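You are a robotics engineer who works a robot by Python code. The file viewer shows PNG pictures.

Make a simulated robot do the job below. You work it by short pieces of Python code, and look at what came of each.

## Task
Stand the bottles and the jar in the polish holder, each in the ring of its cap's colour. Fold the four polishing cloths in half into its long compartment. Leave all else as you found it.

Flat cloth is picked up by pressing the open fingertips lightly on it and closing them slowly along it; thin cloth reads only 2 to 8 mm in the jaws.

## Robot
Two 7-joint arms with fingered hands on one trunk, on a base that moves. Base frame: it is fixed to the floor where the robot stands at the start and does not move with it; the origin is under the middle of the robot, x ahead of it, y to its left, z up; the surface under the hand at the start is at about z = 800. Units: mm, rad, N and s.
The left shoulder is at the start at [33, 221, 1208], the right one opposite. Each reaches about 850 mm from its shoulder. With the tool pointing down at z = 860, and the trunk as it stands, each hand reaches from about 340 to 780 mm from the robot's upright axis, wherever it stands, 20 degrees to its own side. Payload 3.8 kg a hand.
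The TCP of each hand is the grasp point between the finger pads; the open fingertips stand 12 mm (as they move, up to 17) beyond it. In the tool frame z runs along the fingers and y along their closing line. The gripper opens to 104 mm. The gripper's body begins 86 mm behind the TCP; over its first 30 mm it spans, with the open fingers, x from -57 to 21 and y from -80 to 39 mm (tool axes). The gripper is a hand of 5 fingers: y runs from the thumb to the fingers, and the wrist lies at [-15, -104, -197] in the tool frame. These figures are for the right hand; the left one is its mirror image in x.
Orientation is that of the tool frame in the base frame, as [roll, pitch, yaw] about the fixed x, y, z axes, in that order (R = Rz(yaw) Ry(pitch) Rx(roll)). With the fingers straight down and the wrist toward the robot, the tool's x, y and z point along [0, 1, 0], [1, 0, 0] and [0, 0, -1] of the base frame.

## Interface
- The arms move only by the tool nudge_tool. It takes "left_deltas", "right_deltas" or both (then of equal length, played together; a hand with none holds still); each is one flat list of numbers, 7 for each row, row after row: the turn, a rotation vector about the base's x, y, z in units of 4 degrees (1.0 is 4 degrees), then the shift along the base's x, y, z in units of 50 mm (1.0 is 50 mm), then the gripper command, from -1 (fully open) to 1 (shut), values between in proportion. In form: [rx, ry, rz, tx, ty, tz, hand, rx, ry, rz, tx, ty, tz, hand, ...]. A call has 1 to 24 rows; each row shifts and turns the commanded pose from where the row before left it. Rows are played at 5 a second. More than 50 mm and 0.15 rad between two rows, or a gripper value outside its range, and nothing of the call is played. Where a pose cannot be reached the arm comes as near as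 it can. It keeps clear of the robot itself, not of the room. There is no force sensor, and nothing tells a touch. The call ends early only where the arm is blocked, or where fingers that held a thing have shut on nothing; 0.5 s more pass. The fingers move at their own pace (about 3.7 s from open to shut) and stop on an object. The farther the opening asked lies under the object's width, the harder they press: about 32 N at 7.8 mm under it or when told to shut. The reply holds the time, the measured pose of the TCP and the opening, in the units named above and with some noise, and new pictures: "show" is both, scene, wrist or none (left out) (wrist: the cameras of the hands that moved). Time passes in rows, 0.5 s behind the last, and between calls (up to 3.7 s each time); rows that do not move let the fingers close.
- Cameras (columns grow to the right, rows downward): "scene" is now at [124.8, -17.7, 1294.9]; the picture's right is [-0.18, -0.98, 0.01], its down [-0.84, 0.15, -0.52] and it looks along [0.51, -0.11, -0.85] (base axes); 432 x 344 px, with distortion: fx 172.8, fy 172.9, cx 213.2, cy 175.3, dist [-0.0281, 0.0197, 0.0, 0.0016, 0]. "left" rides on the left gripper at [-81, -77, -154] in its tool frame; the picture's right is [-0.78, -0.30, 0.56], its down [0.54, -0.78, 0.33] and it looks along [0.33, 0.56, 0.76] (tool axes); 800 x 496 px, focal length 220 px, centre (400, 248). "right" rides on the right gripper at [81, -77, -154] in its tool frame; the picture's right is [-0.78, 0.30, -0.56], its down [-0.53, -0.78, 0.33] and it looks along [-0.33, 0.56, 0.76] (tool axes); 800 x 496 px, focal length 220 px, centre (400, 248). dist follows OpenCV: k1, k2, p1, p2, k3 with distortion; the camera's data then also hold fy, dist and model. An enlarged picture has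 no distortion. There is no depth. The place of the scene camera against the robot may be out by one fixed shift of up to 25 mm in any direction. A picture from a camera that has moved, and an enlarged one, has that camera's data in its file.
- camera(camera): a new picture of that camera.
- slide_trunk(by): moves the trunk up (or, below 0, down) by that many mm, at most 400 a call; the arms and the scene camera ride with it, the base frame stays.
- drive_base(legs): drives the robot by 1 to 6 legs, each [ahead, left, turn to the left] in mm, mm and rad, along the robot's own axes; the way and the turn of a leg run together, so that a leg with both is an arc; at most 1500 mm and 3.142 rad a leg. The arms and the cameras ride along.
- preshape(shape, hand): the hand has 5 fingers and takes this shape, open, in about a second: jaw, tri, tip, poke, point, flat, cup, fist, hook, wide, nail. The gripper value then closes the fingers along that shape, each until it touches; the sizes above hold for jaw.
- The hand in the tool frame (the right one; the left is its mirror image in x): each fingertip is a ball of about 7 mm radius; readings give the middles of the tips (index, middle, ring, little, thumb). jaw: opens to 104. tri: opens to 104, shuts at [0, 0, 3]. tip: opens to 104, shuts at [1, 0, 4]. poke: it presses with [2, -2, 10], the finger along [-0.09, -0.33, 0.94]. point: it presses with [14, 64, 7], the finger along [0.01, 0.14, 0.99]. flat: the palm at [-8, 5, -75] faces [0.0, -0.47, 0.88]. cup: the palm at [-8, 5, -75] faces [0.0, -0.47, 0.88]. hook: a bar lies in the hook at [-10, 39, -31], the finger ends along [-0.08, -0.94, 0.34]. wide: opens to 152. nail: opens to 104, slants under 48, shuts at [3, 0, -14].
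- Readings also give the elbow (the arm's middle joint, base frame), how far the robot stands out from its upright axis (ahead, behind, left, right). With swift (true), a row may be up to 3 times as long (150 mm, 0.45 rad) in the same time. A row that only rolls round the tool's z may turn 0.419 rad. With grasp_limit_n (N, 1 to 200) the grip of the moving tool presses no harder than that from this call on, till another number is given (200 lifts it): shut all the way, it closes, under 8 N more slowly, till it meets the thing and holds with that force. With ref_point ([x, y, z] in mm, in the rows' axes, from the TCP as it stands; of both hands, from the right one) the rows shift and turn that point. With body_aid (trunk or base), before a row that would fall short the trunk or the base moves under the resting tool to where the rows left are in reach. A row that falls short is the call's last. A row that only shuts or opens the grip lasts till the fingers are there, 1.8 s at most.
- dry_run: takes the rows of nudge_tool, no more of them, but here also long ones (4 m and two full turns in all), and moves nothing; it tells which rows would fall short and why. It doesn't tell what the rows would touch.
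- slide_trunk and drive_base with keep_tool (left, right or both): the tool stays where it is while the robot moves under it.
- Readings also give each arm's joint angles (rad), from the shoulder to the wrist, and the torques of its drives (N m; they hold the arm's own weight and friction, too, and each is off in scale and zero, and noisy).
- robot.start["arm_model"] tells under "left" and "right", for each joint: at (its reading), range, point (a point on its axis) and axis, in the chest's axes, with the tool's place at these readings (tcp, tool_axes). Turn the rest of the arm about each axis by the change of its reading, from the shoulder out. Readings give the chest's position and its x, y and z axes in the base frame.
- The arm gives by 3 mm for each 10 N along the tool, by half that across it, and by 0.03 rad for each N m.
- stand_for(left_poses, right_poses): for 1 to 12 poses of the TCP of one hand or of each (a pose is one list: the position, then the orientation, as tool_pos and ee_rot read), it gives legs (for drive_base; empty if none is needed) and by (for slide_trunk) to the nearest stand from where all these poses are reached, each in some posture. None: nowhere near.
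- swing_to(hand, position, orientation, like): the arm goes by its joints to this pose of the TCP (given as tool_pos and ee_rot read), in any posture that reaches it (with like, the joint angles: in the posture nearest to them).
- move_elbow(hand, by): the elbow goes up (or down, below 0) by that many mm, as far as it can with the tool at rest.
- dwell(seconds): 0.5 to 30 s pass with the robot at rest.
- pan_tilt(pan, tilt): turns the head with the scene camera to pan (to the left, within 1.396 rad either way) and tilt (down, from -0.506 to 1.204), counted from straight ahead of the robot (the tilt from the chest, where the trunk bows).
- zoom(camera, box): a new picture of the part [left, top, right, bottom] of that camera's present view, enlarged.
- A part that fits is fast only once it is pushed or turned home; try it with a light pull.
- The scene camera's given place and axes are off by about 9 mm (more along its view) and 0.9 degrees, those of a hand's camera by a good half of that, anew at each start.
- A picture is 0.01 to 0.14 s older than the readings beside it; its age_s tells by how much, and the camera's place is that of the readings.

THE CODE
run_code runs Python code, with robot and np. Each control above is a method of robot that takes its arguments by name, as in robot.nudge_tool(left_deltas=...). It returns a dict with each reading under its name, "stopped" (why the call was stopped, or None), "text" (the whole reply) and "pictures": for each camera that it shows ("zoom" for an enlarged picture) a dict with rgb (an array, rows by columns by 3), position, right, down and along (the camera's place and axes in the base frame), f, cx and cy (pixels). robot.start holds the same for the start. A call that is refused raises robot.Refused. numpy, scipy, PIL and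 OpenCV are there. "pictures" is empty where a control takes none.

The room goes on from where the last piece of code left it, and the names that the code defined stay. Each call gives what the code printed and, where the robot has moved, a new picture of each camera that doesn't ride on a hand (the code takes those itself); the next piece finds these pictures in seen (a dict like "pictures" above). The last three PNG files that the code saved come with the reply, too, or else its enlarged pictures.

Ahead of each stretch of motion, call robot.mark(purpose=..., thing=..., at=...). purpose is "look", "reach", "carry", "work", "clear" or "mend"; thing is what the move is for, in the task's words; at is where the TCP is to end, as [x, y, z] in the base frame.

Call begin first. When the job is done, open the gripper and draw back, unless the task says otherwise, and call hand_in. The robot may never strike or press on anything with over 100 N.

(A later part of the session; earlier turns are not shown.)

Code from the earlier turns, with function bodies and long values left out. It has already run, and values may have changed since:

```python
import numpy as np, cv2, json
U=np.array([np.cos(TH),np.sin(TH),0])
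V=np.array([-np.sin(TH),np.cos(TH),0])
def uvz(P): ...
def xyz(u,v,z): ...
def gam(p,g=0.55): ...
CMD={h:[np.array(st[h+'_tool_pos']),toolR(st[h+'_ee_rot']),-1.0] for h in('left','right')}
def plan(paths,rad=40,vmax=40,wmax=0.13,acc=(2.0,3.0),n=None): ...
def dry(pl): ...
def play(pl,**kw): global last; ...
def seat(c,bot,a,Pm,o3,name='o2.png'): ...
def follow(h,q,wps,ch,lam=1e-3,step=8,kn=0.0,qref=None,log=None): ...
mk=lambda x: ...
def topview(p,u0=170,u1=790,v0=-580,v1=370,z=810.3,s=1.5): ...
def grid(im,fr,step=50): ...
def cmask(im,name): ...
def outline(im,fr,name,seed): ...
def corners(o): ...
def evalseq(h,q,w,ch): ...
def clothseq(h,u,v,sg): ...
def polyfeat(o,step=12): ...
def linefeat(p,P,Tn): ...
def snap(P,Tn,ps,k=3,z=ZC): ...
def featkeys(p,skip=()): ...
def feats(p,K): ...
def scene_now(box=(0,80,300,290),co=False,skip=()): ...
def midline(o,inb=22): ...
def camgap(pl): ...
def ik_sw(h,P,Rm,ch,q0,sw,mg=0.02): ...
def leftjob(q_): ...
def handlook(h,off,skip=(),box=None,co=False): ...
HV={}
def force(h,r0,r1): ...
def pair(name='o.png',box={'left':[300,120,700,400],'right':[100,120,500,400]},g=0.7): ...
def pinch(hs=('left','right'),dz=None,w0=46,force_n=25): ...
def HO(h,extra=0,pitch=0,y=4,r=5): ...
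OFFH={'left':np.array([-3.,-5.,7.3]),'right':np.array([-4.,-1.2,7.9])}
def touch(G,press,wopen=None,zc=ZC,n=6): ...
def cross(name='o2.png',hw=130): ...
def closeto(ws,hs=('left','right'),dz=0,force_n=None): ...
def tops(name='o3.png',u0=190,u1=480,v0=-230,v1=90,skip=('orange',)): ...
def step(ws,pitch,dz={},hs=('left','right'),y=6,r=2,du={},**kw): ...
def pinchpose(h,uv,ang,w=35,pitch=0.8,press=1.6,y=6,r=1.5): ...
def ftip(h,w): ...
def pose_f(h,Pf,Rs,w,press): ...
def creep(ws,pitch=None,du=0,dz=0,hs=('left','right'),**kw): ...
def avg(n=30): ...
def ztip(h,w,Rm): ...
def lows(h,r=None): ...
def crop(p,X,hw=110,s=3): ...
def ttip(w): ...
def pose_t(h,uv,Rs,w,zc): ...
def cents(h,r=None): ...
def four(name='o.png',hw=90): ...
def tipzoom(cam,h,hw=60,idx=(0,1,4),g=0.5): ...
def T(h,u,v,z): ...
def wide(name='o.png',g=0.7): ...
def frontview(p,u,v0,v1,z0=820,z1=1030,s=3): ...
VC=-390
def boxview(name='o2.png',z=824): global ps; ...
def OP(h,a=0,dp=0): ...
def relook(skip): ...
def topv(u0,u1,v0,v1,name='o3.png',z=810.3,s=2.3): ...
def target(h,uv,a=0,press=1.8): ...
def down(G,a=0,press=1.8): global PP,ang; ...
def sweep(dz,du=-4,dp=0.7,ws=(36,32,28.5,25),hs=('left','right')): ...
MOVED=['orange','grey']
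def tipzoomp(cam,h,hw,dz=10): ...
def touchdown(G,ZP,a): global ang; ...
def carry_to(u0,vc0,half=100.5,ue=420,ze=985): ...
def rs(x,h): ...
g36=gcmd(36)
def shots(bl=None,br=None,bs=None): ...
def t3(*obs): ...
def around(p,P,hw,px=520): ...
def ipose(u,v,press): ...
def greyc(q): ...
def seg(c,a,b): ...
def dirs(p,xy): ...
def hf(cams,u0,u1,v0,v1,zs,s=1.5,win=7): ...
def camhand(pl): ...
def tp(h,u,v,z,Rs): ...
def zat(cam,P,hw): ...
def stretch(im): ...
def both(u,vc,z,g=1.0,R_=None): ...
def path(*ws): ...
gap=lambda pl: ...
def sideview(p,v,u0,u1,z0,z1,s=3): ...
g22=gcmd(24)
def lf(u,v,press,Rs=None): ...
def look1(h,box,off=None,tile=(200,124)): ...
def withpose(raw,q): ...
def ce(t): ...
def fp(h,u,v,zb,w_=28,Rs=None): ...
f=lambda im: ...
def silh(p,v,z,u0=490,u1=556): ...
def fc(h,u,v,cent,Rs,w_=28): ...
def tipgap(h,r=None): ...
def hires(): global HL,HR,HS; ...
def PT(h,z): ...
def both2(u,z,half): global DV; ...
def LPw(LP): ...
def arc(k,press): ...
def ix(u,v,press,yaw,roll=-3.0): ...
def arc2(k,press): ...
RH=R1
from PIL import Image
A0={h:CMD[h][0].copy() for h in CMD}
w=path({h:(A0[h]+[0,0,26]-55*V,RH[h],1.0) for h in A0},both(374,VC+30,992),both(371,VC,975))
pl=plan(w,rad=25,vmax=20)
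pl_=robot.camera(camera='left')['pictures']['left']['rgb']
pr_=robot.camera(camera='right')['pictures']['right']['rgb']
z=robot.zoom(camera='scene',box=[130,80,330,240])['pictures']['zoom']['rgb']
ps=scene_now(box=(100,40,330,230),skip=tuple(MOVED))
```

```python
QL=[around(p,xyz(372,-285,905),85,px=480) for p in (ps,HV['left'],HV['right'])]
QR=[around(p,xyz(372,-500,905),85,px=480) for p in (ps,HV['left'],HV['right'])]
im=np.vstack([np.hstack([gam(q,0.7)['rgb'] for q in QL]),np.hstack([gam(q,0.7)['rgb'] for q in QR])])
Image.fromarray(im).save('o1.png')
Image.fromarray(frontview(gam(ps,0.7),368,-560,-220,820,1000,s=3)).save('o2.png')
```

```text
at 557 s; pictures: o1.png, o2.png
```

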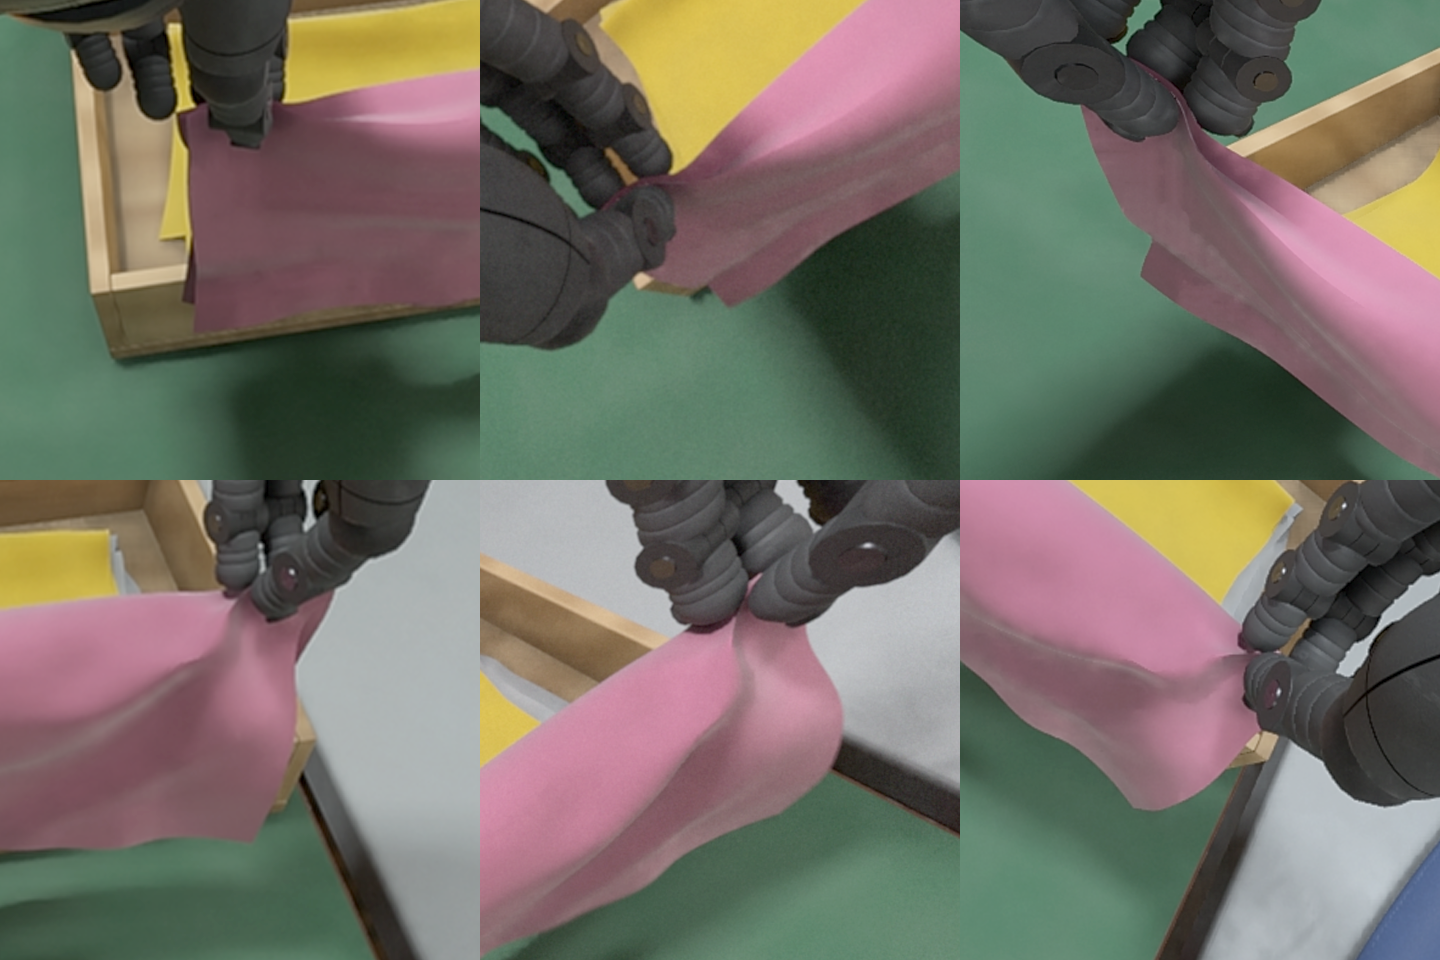

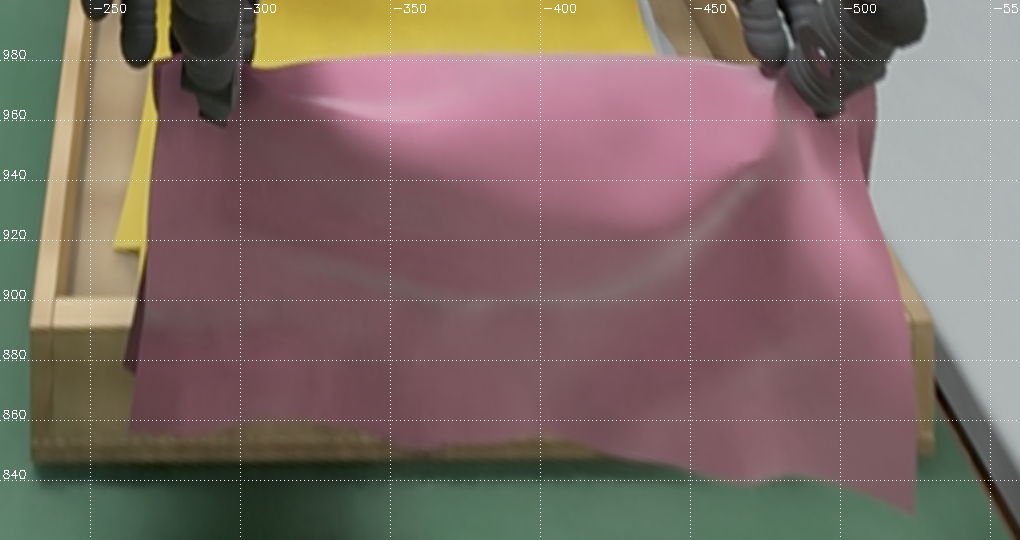

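```python
print('near-left A',t3((QL[0],197,333),(QL[2],165,215)))
print('near-left B',t3((QL[0],197,333),(QL[2],182,275)))
print('near-left C',t3((QL[0],197,333),(QL[1],250,306)))
print('near-left D',t3((QL[0],197,333),(QL[1],175,280)))
print('far-left',t3((QL[0],183,302),(QL[2],182,275)))
print('far-left',t3((QL[0],183,302),(QL[1],250,306)))
print('LR',t3((QL[2],182,275),(QL[1],250,306)))
print('near-right',t3((QR[0],253,361),(QR[2],180,327)),t3((QR[0],253,361),(QR[1],300,333)),t3((QR[0],253,361),(QR[1],355,285)))
```

```text
near-left A (array([ 360.4, -261. ,  885.9]), [11.0, 11.0])
near-left B (array([ 360.4, -264.1,  868.5]), [0.9, 0.9])
near-left C (array([ 361. , -264.1,  866.9]), [0.5, 0.5])
near-left D (array([ 368.7, -256.3,  879.3]), [15.9, 15.9])
far-left (array([ 363.5, -263.8,  876.1]), [5.2, 5.2])
far-left (array([ 359.9, -265.2,  883.7]), [4.8, 4.8])
LR (array([ 360.1, -265.4,  871.9]), [0.2, 0.2])
near-right (array([ 345.9, -507.4,  865. ]), [0.5, 0.5]) (array([ 342.7, -503.7,  870.1]), [0.6, 0.6]) (array([ 340., -507.,  884.]), [9.0, 9.0])
at 557 s; pictures: none, as the robot has not moved
```

```python
OFFH['left']=np.array([-6.2,-0.3,7.6]);OFFH['right']=np.array([-7.6,2.8,5.0])
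w=path(both2(378,957,98.4),both2(440,935,98.8),both2(492,895,99.3),both2(531,863,99.8))
pl=plan(w,rad=25,vmax=14)
print(len(pl['left']));d=dry(pl);print(d);print(camgap(pl))
print([round(float(np.linalg.norm(a[0]-b[0])),1) for a,b in zip(pl['left'],pl['right'])])
if 'every row' in d and min(camgap(pl))>=48:
    robot.mark(purpose='carry',thing='pink polishing cloth',at=[float(x) for x in pl['right'][-1][0]])
    r=play(pl)
    print(tipgap('left'),tipgap('right'))
    relook(tuple(MOVED));boxview(z=838)
    pl_=robot.camera(camera='left')['pictures']['left']['rgb'];pr_=robot.camera(camera='right')['pictures']['right']['rgb']
    Image.fromarray(np.vstack([pl_,pr_])).save('o1.png')
```

```text
17
every row is in reach
left fingertips at the last pose, as now bent (base frame): [[572.0, -243.0, 855.0], [572.0, -226.0, 855.0], [569.0, -209.0, 857.0], [571.0, -194.0, 869.0], [557.0, -237.0, 858.0]]
right fingertips at the last pose, as now bent (base frame): [[590.0, -431.0, 858.0], [593.0, -448.0, 858.0], [593.0, -465.0, 859.0], [598.0, -480.0, 871.0], [578.0, -440.0, 860.0]]
[67, 68, 69, 69, 69, 69, 70, 70, 70, 70, 70, 71, 71, 71, 71, 71, 72]
[199.1, 199.9, 200.5, 200.8, 200.9, 201.1, 201.3, 201.5, 201.7, 201.9, 202.1, 202.3, 202.6, 202.8, 203.1, 203.2, 203.3]
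left [563.0, -236.3, 858.8] err [-0.6 -0.  -0.6] [-0.1  0.1  0.1] open 7.0 elbow [261.2, 48.0, 1107.0] q [1.293, 0.265, -1.532, 1.358, 0.672, -1.089, 1.175] tq [13.27, -1.24, 5.59, 0.18, -1.16, 0.54, 0.18]
right [584.9, -439.0, 861.8] err [-0.1 -0.6 -0.2] [-0.2 -0.1 -0.1] open 3.4 elbow [225.1, -677.0, 1115.0] q [1.082, 0.981, -1.25, 1.618, 0.923, -0.846, 0.658] tq [10.38, 4.87, 7.85, 2.93, -0.47, 0.41, 0.1]
t 560.6 stopped None chest [-20.6, -251.9, 1210.3] base [-11.7, -250.6, 0.103]
[2.3 5.8] [1.6 3.2]
reg [-0.7  0.2  1.4] [-0.05  0.18 -0.06] n 225 inl 221 med 0.33
true-told [-7.3 -0.3  8.7] [-0.05  0.18 -0.06]
left tcp [ 529.3 -290.9  867.5] tips [[537.7, -298.1, 863.6], [539.9, -280.9, 863.7], [541.5, -250.0, 877.5], [523.2, -291.2, 866.5]]
reg [-1.5  0.4  1.6] [-0.29  0.02  0.43] n 236 inl 234 med 0.19
true-told [-8.8  3.1  6.9] [-0.29  0.02  0.43]
right tcp [ 529.7 -491.2  868.7] tips [[535.7, -483.9, 865.2], [537.2, -501.0, 864.7], [539.2, -534.0, 878.4], [522.7, -492.2, 867.4]]
reg [ 0.8 -0.5  0.7] [ 0.13  0.08 -0.08] n 190 inl 188 med 0.29
at 561 s; pictures: scene, o2.png, o1.png
```

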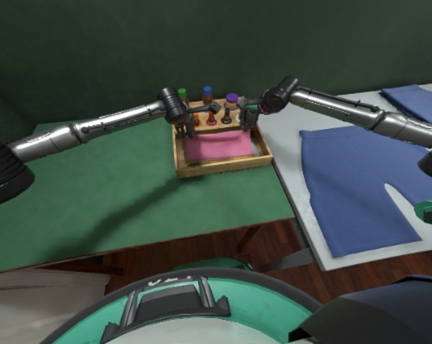

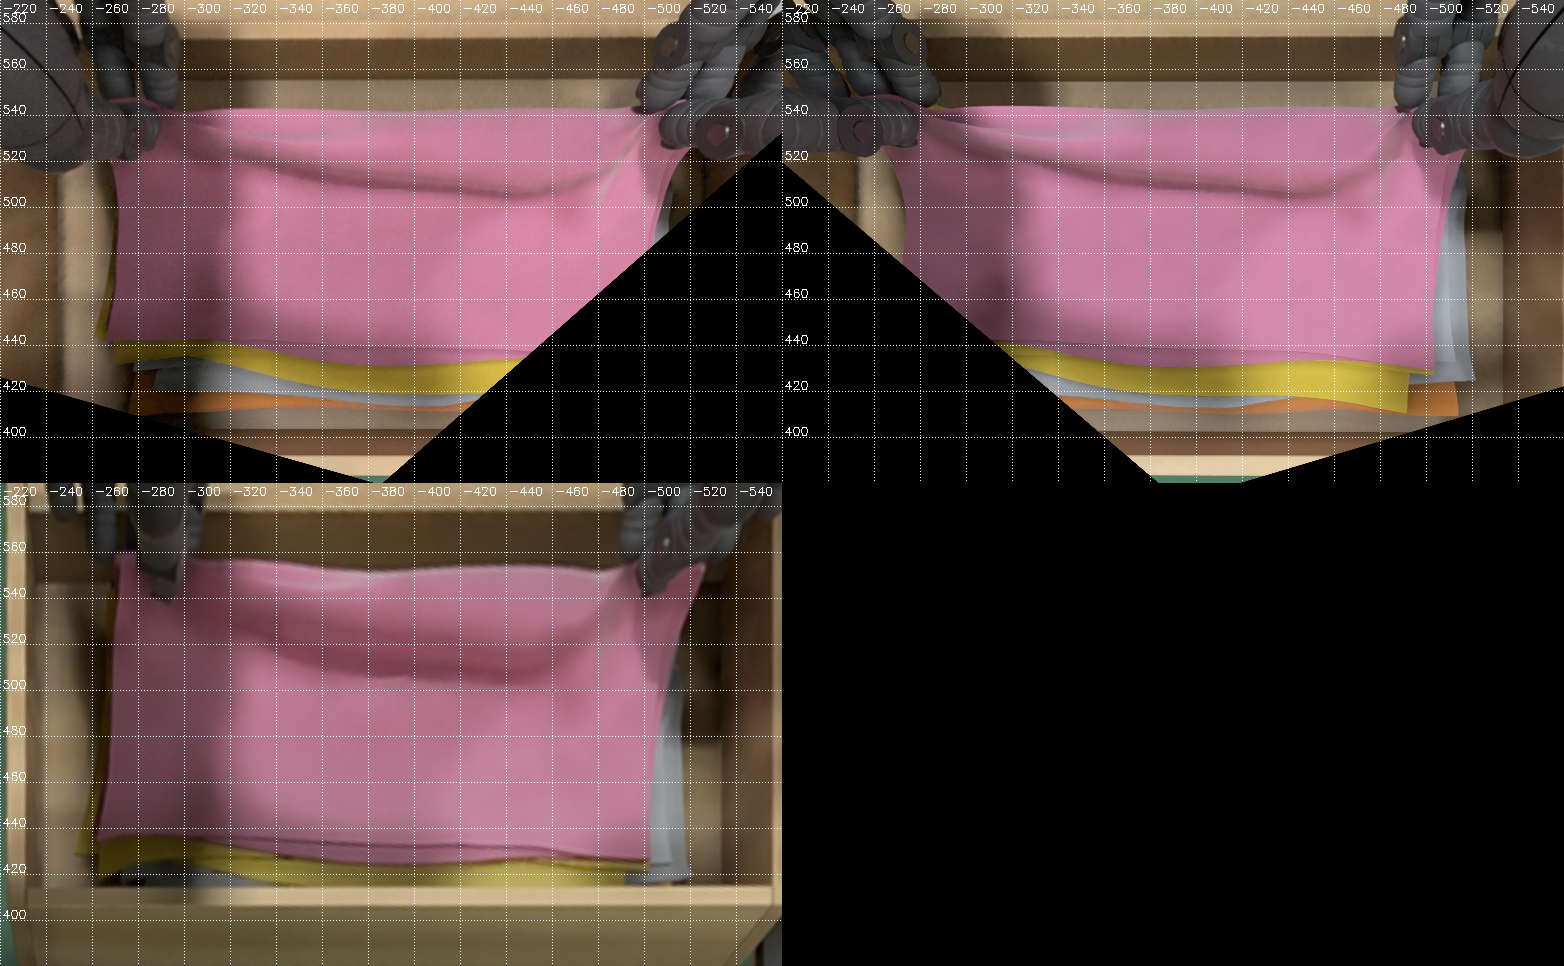

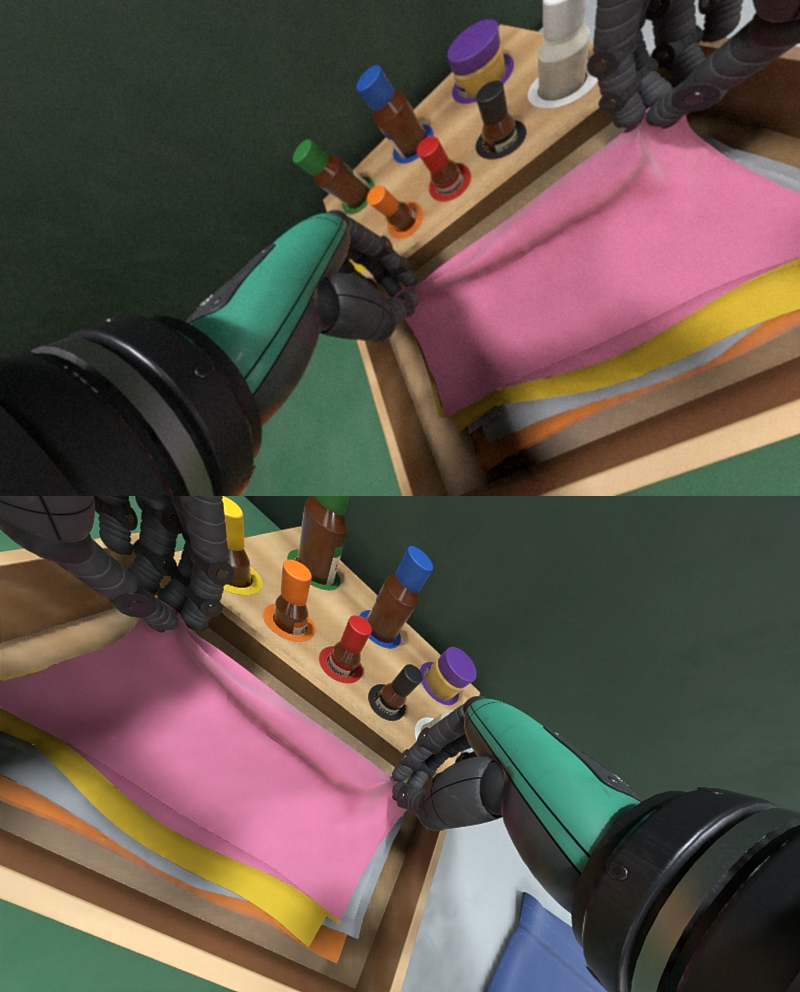

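```python
Q1=[around(p,xyz(510,-390,850),130,px=760) for p in (HV['left'],HV['right'])]
Image.fromarray(np.hstack([gam(q,1.0)['rgb'] for q in Q1])).save('o1.png')
z=robot.zoom(camera='scene',box=[178,112,268,184])['pictures']['zoom']['rgb'];Image.fromarray(z).resize((1296,1032),Image.LANCZOS).save('o2.png')
```

```text
at 561 s; pictures: o1.png, o2.png
```

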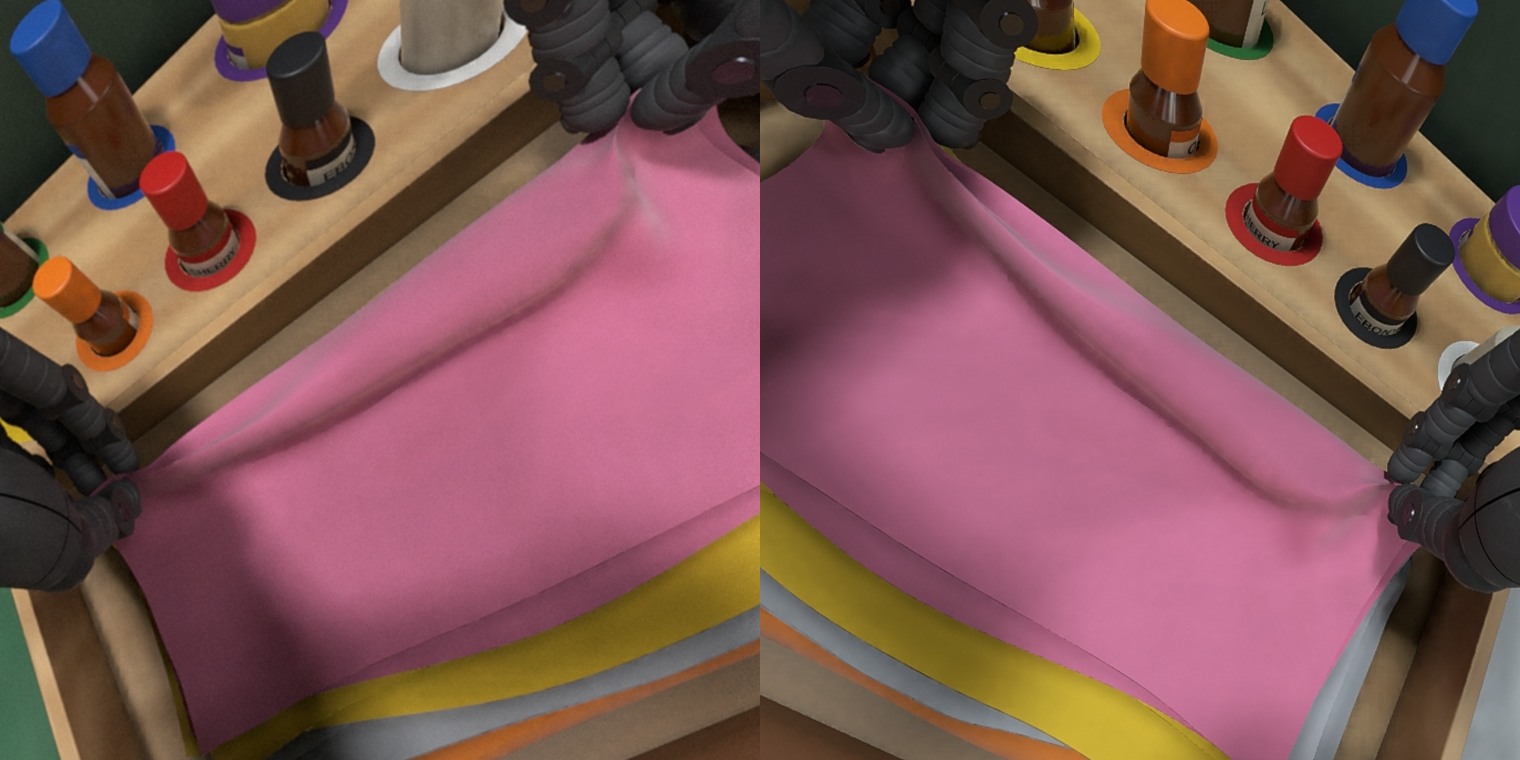

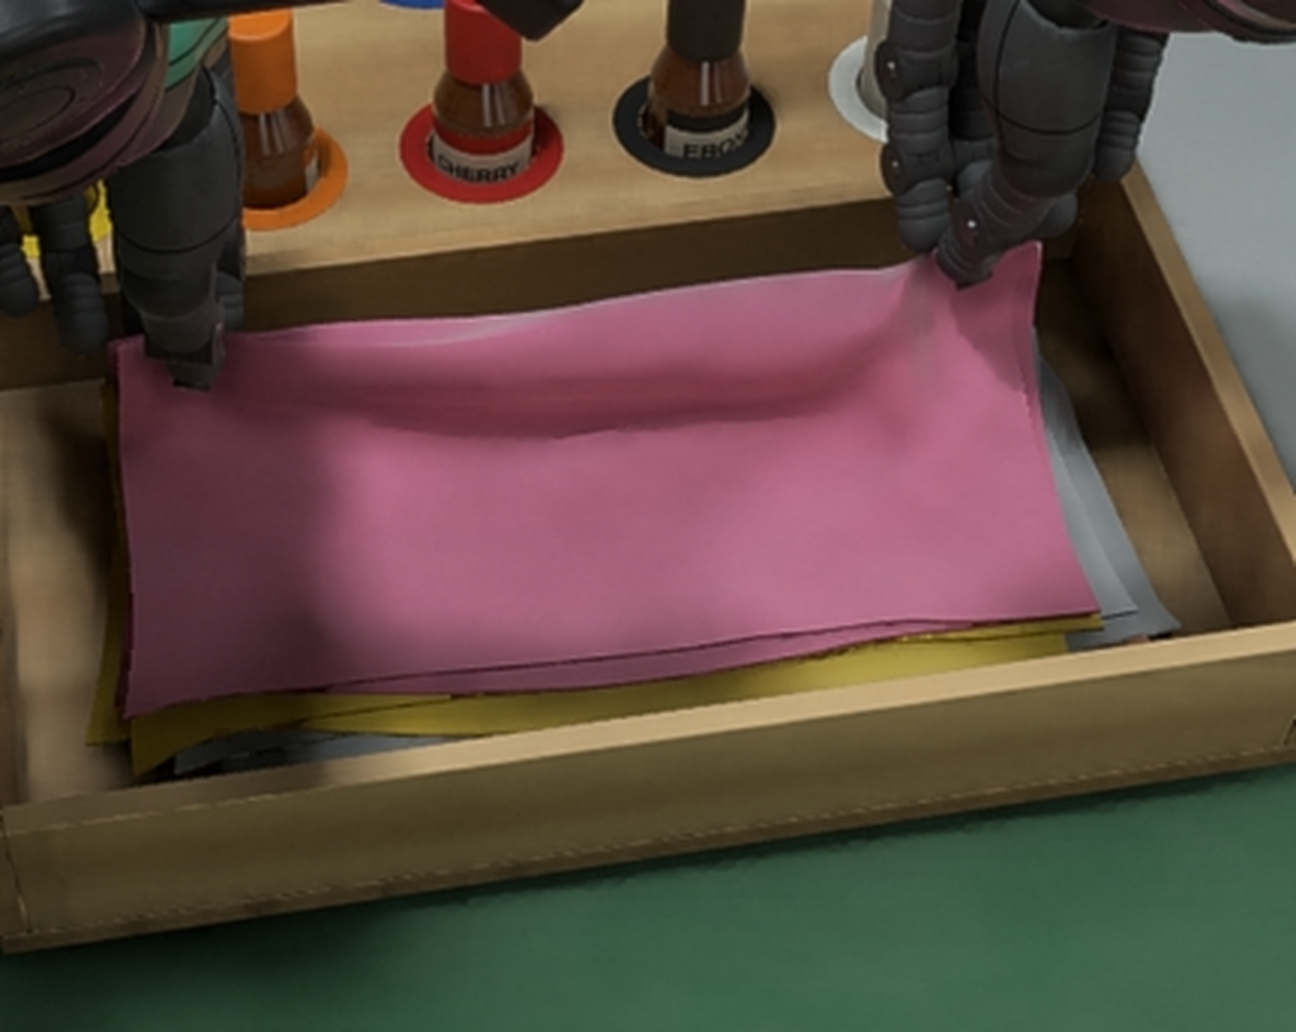

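```python
w=path(both2(536,858,99.8))
p1=plan(w,rad=5,vmax=6,n=2)
E={h:p1[h][-1][0] for h in p1}
rel={h:[(E[h],RH[h],g22),(E[h],RH[h],g22),(E[h]+[0,0,5],RH[h],g22),(E[h]+[0,0,16]-1*U,RH[h],g22),(E[h]+[0,0,32]-6*U,RH[h],g36),(E[h]+[0,0,50]-15*U,RH[h],g36),(E[h]+[0,0,64]-24*U,RH[h],g36),(E[h]+[0,0,70]-28*U,RH[h],g36)] for h in E}
full={h:p1[h]+rel[h] for h in E}
d=dry(full);print(d);print(camgap(full),g22,g36)
if 'every row' in d:
    robot.mark(purpose='carry',thing='pink polishing cloth',at=[float(x) for x in E['right']])
    r=play(p1)
    robot.mark(purpose='clear',thing='pink polishing cloth',at=[float(x) for x in rel['right'][-1][0]])
    r=play(rel)
    relook(tuple(MOVED));boxview(z=838)
    pl_=robot.camera(camera='left')['pictures']['left']['rgb'];pr_=robot.camera(camera='right')['pictures']['right']['rgb']
    Image.fromarray(np.vstack([pl_,pr_])).save('o1.png')
    z=robot.zoom(camera='scene',box=[178,112,268,184])['pictures']['zoom']['rgb'];Image.fromarray(z).resize((1296,1032),Image.LANCZOS).save('o3.png')
```

```text
every row is in reach
left fingertips at the last pose, as now bent (base frame): [[549.0, -245.0, 920.0], [549.0, -228.0, 920.0], [546.0, -212.0, 922.0], [548.0, -196.0, 934.0], [534.0, -239.0, 923.0]]
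right fingertips at the last pose, as now bent (base frame): [[567.0, -433.0, 923.0], [570.0, -450.0, 923.0], [570.0, -468.0, 924.0], [575.0, -483.0, 936.0], [555.0, -442.0, 925.0]]
[72, 72, 72, 72, 72, 72, 72, 72, 72, 72] 0.5384615384615384 0.3076923076923077
left [568.1, -235.3, 853.5] err [-0.5  0.5 -0.9] [-0.1  0.1  0.1] open 7.0 elbow [261.0, 45.1, 1105.1] q [1.286, 0.253, -1.532, 1.323, 0.672, -1.072, 1.162] tq [13.43, -1.27, 5.29, 0.76, -1.08, 0.47, 0.19]
right [589.6, -438.2, 857.2] err [-0.4 -0.3  0.2] [-0.2 -0.1 -0.1] open 3.4 elbow [227.9, -672.9, 1113.2] q [1.08, 0.963, -1.251, 1.588, 0.923, -0.838, 0.648] tq [11.22, 4.92, 8.22, 2.78, -0.38, 0.35, 0.05]
t 561.4 stopped None chest [-20.5, -252.0, 1210.3] base [-11.7, -250.6, 0.103]
left [539.8, -238.1, 923.4] err [-0.9  0.5 -1. ] [-0.1 -0.   0.2] open 33.6 elbow [262.9, 68.0, 1131.1] q [1.374, 0.333, -1.484, 1.552, 0.733, -1.243, 1.201] tq [13.42, -1.47, 6.14, 0.92, -0.97, 0.37, 0.2]
right [561.7, -440.8, 927.1] err [-0.4 -0.1  0.1] [-0.2 -0.1 -0.2] open 33.2 elbow [211.2, -698.1, 1142.1] q [1.166, 1.094, -1.223, 1.803, 0.993, -0.969, 0.693] tq [10.43, 3.54, 8.6, 1.8, -0.27, 0.35, -0.01]
t 564.3 stopped None chest [-20.5, -251.9, 1210.6] base [-11.7, -250.6, 0.103]
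reg [-0.1  0.5  0.6] [-0.08  0.26 -0.01] n 258 inl 241 med 0.41
true-told [-7.  -0.   7.7] [-0.08  0.26 -0.01]
left tcp [ 506.4 -290.1  931.1] tips [[530.1, -298.9, 926.9], [532.0, -281.9, 926.9], [538.3, -249.9, 940.9], [480.7, -286.7, 928.4]]
reg [-1.4  0.4  0.5] [-0.31 -0.04  0.4 ] n 282 inl 282 med 0.23
true-told [-8.5  3.   5.8] [-0.31 -0.04  0.4 ]
right tcp [ 506.7 -490.8  932.9] tips [[530.5, -481.6, 929.5], [532.9, -498.5, 928.8], [537.5, -529.9, 943.3], [481.1, -493.5, 929.8]]
reg [-0.1  0.   0.2] [ 0.01 -0.01 -0.02] n 277 inl 276 med 0.23
at 564 s; pictures: scene, o2.png, o1.png, o3.png
```

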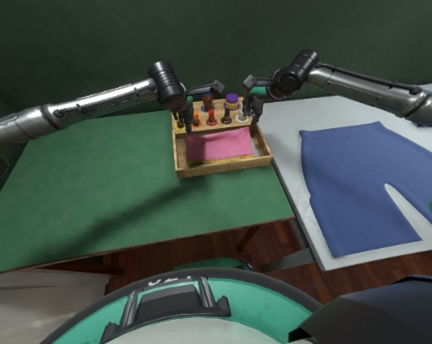

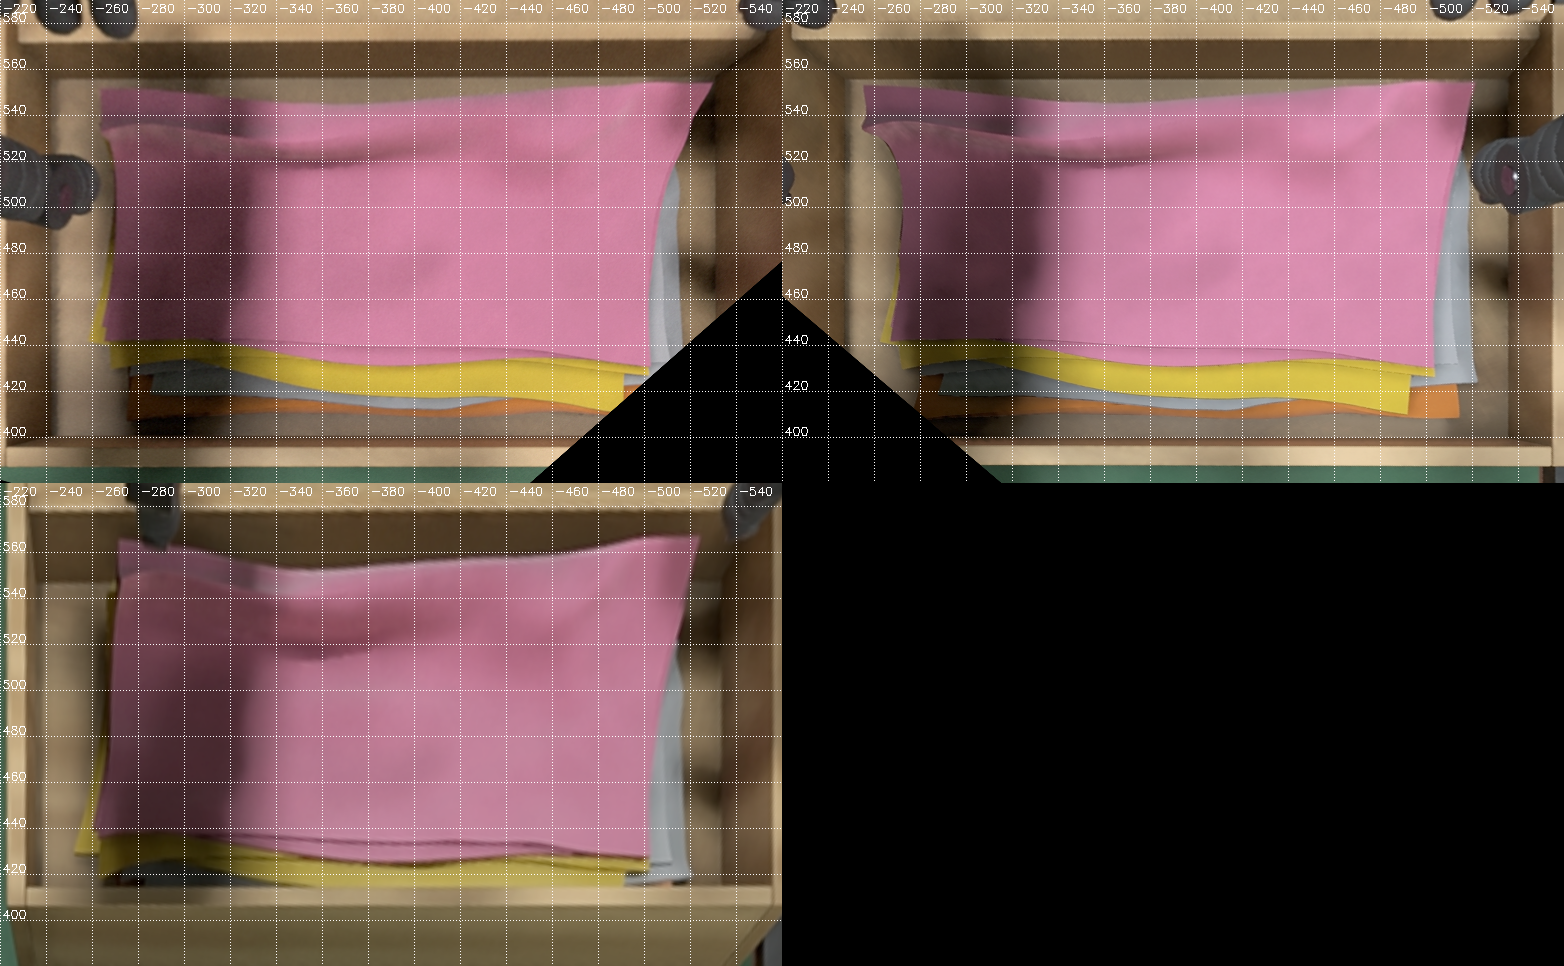

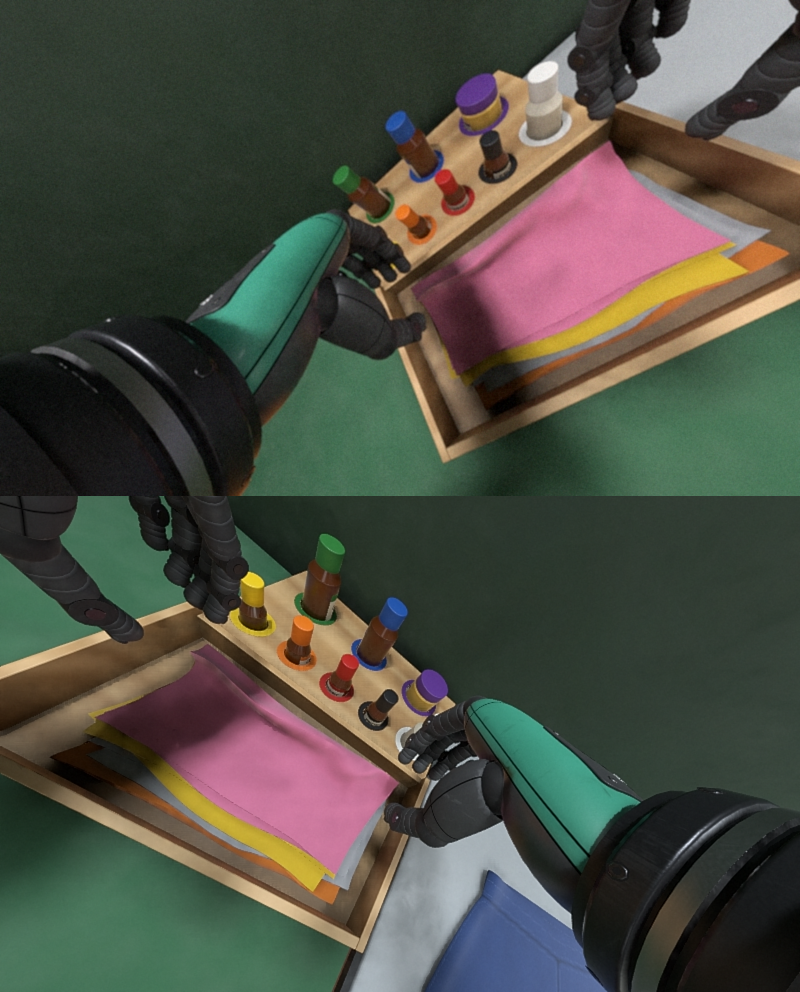

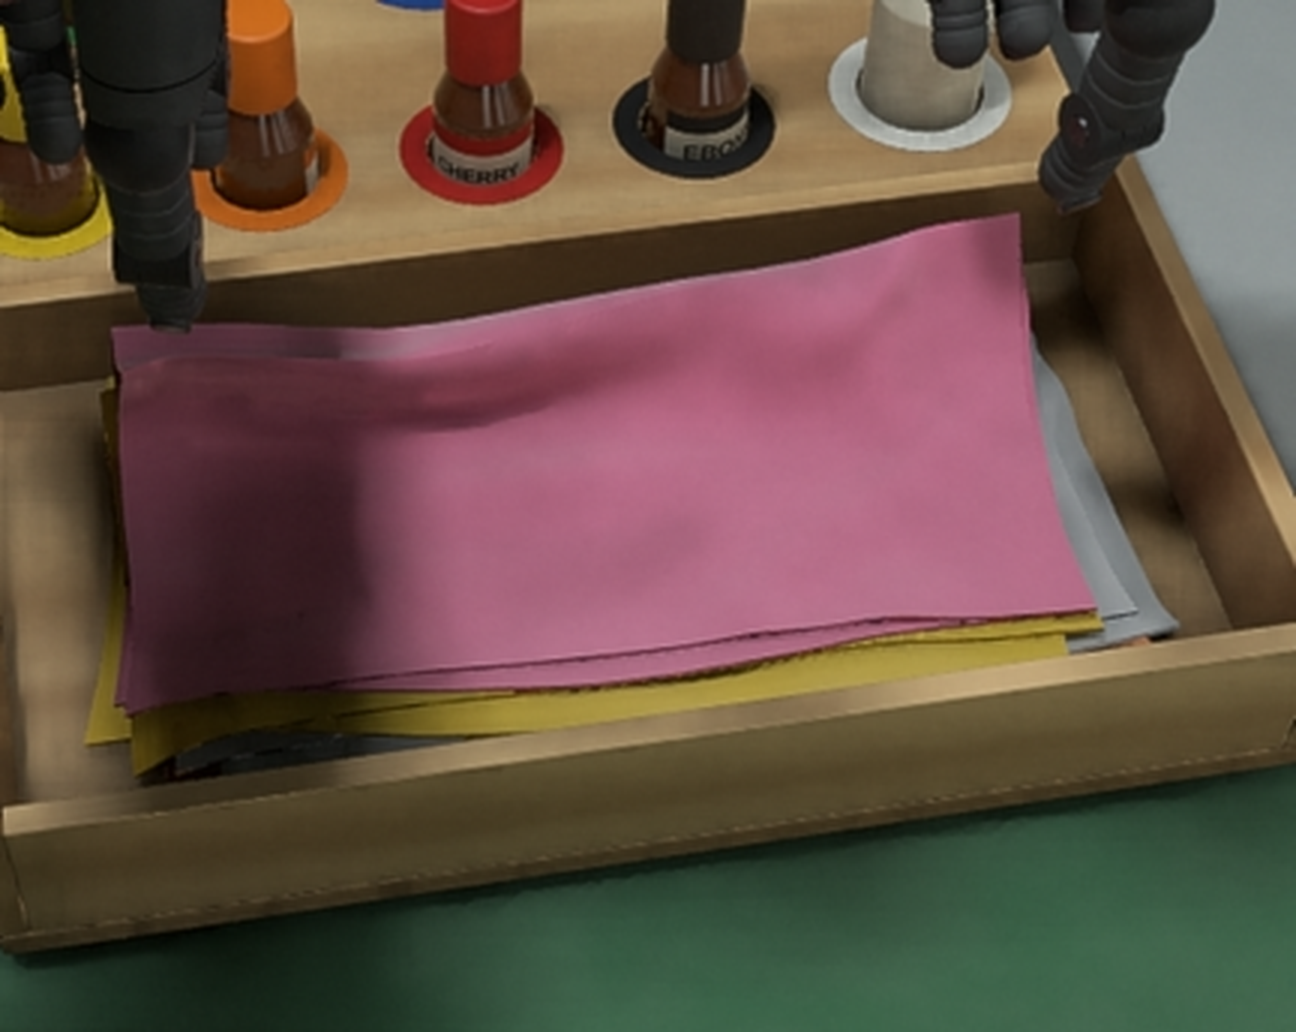

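```python
QL=[around(p,xyz(535,-272,855),42,px=480) for p in (ps,HV['left'],HV['right'])]
QR=[around(p,xyz(540,-510,855),42,px=480) for p in (ps,HV['left'],HV['right'])]
im=np.vstack([np.hstack([gam(q,0.7)['rgb'] for q in QL]),np.hstack([gam(q,0.7)['rgb'] for q in QR])])
Image.fromarray(im).save('o1.png')
```

```text
at 564 s; pictures: o1.png
```

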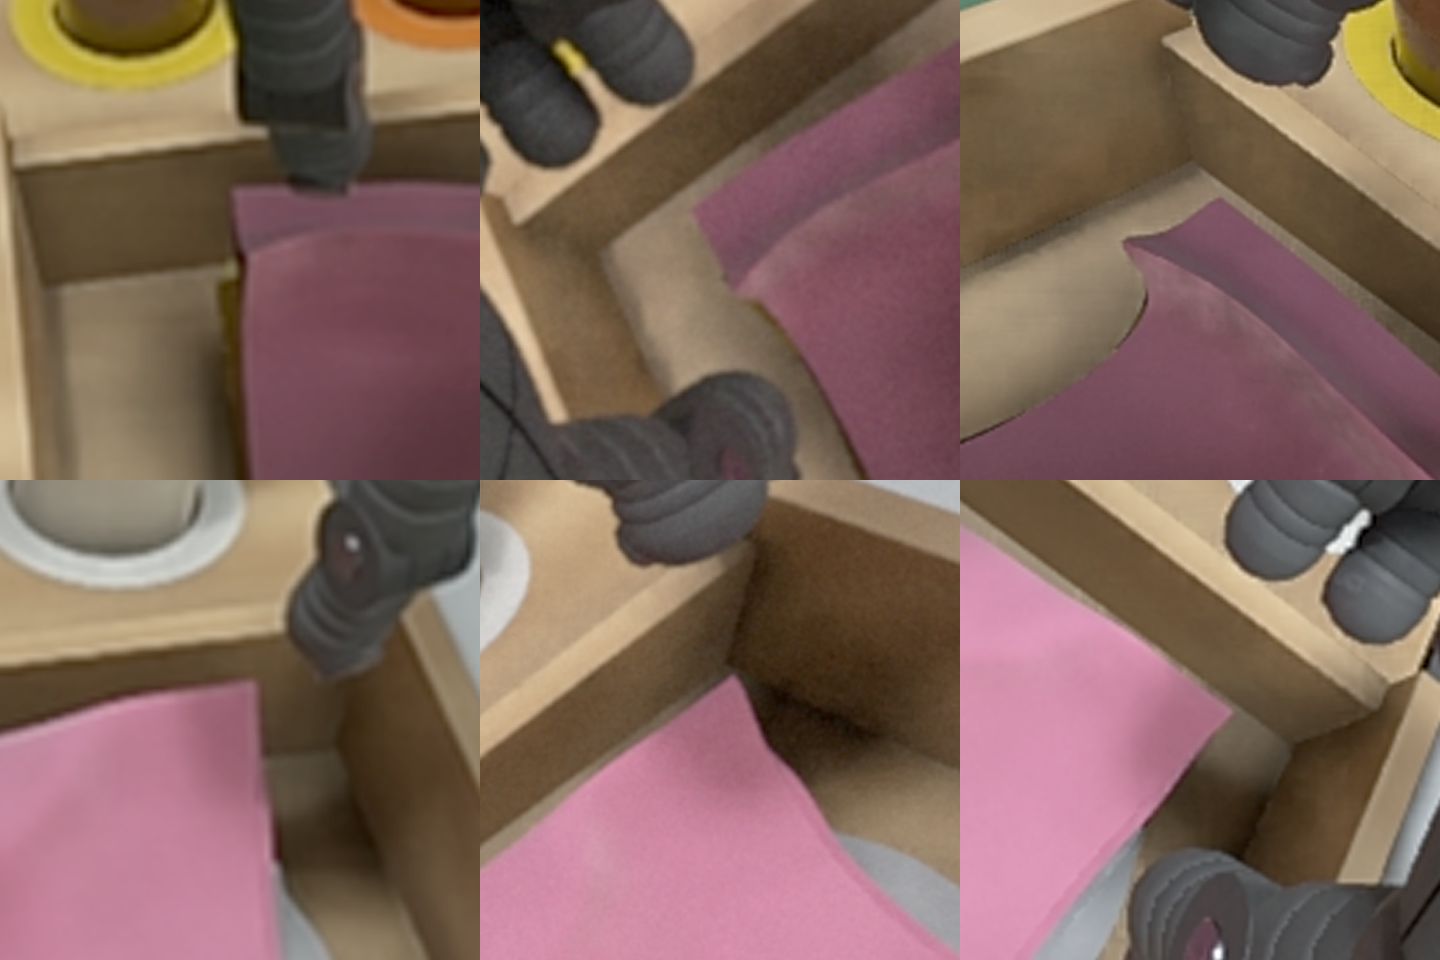

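```python
print('far-left',t3((QL[0],232,186),(QL[1],212,210),(QL[2],260,197)))
print('ridge-left',t3((QL[0],246,255),(QL[1],256,292),(QL[2],162,241)))
print('far-right',t3((QR[0],255,201),(QR[1],255,193),(QR[2],272,232)))
```

```text
far-left (array([ 539.7, -272.4,  862.8]), [0.5, 0.7, 0.3])
ridge-left (array([ 521.9, -273.1,  864.2]), [0.2, 0.5, 0.3])
far-right (array([ 541. , -511.8,  863. ]), [0.4, 0.6, 0.3])
at 564 s; pictures: none, as the robot has not moved
```

```python
DV={'left':122,'right':-118}
w=path(both(385,VC,1010,g=-1.0))
pl=plan(w,rad=20,vmax=22)
d=dry(pl);print(len(pl['left']),d,camgap(pl))
if 'every row' in d:
    robot.mark(purpose='clear',thing='polish holder',at=[float(x) for x in pl['right'][-1][0]])
    r=play(pl)
    relook(tuple(MOVED));boxview(z=838)
    pl_=robot.camera(camera='left')['pictures']['left']['rgb'];pr_=robot.camera(camera='right')['pictures']['right']['rgb']
    Image.fromarray(np.vstack([pl_,pr_])).save('o1.png')
    z=robot.zoom(camera='scene',box=[160,80,285,180])['pictures']['zoom']['rgb'];Image.fromarray(z).resize((1296,1032),Image.LANCZOS).save('o3.png')
```

```text
10 every row is in reach
left fingertips at the last pose, as now bent (base frame): [[440.0, -234.0, 1002.0], [441.0, -217.0, 1001.0], [442.0, -200.0, 1004.0], [444.0, -185.0, 1016.0], [390.0, -227.0, 1003.0]]
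right fingertips at the last pose, as now bent (base frame): [[464.0, -459.0, 1005.0], [468.0, -475.0, 1004.0], [471.0, -492.0, 1007.0], [477.0, -506.0, 1019.0], [415.0, -476.0, 1006.0]] [73, 77, 83, 88, 93, 98, 103, 108, 111, 112]
left [415.1, -227.6, 1005.5] err [-0.9  0.2 -0.9] [-0.1 -0.   0.1] open 96.0 elbow [245.0, 118.1, 1155.1] q [1.436, 0.518, -1.393, 2.105, 0.81, -1.578, 1.4] tq [11.24, -1.18, 5.86, -0.89, -1.08, 0.28, 0.04]
right [440.7, -471.1, 1008.7] err [-0.7 -1.  -0.3] [-0.1 -0.2 -0.1] open 98.2 elbow [111.2, -753.0, 1202.0] q [1.18, 1.531, -1.103, 2.309, 1.161, -1.049, 0.782] tq [6.23, 4.14, 7.39, -0.17, -0.34, 0.31, -0.03]
t 566.6 stopped None chest [-20.8, -252.0, 1210.8] base [-11.7, -250.6, 0.103]
reg [ 1.1  0.1 -2. ] [ 0.07  0.06 -0.09] n 299 inl 290 med 0.44
true-told [-5.1 -0.1  5.6] [ 0.07  0.06 -0.09]
left tcp [ 385.2 -267.5 1011.1] tips [[441.2, -280.5, 1008.7], [445.3, -264.1, 1006.2], [447.4, -231.1, 1028.1], [326.5, -260.3, 1010.7]]
reg [ 0.6 -0.2 -2.4] [-0.18 -0.09  0.49] n 305 inl 305 med 0.27
true-told [-6.3  2.9  2.9] [-0.18 -0.09  0.49]
right tcp [ 385.5 -509.3 1011.6] tips [[438.4, -497.2, 1008.2], [445.4, -512.7, 1007.5], [447.6, -545.9, 1027.6], [326.8, -516.8, 1008.8]]
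reg [-0.2  1.2 -0.8] [-0.06 -0.04 -0.06] n 273 inl 273 med 0.26
at 571 s; pictures: scene, o2.png, o1.png, o3.png
```

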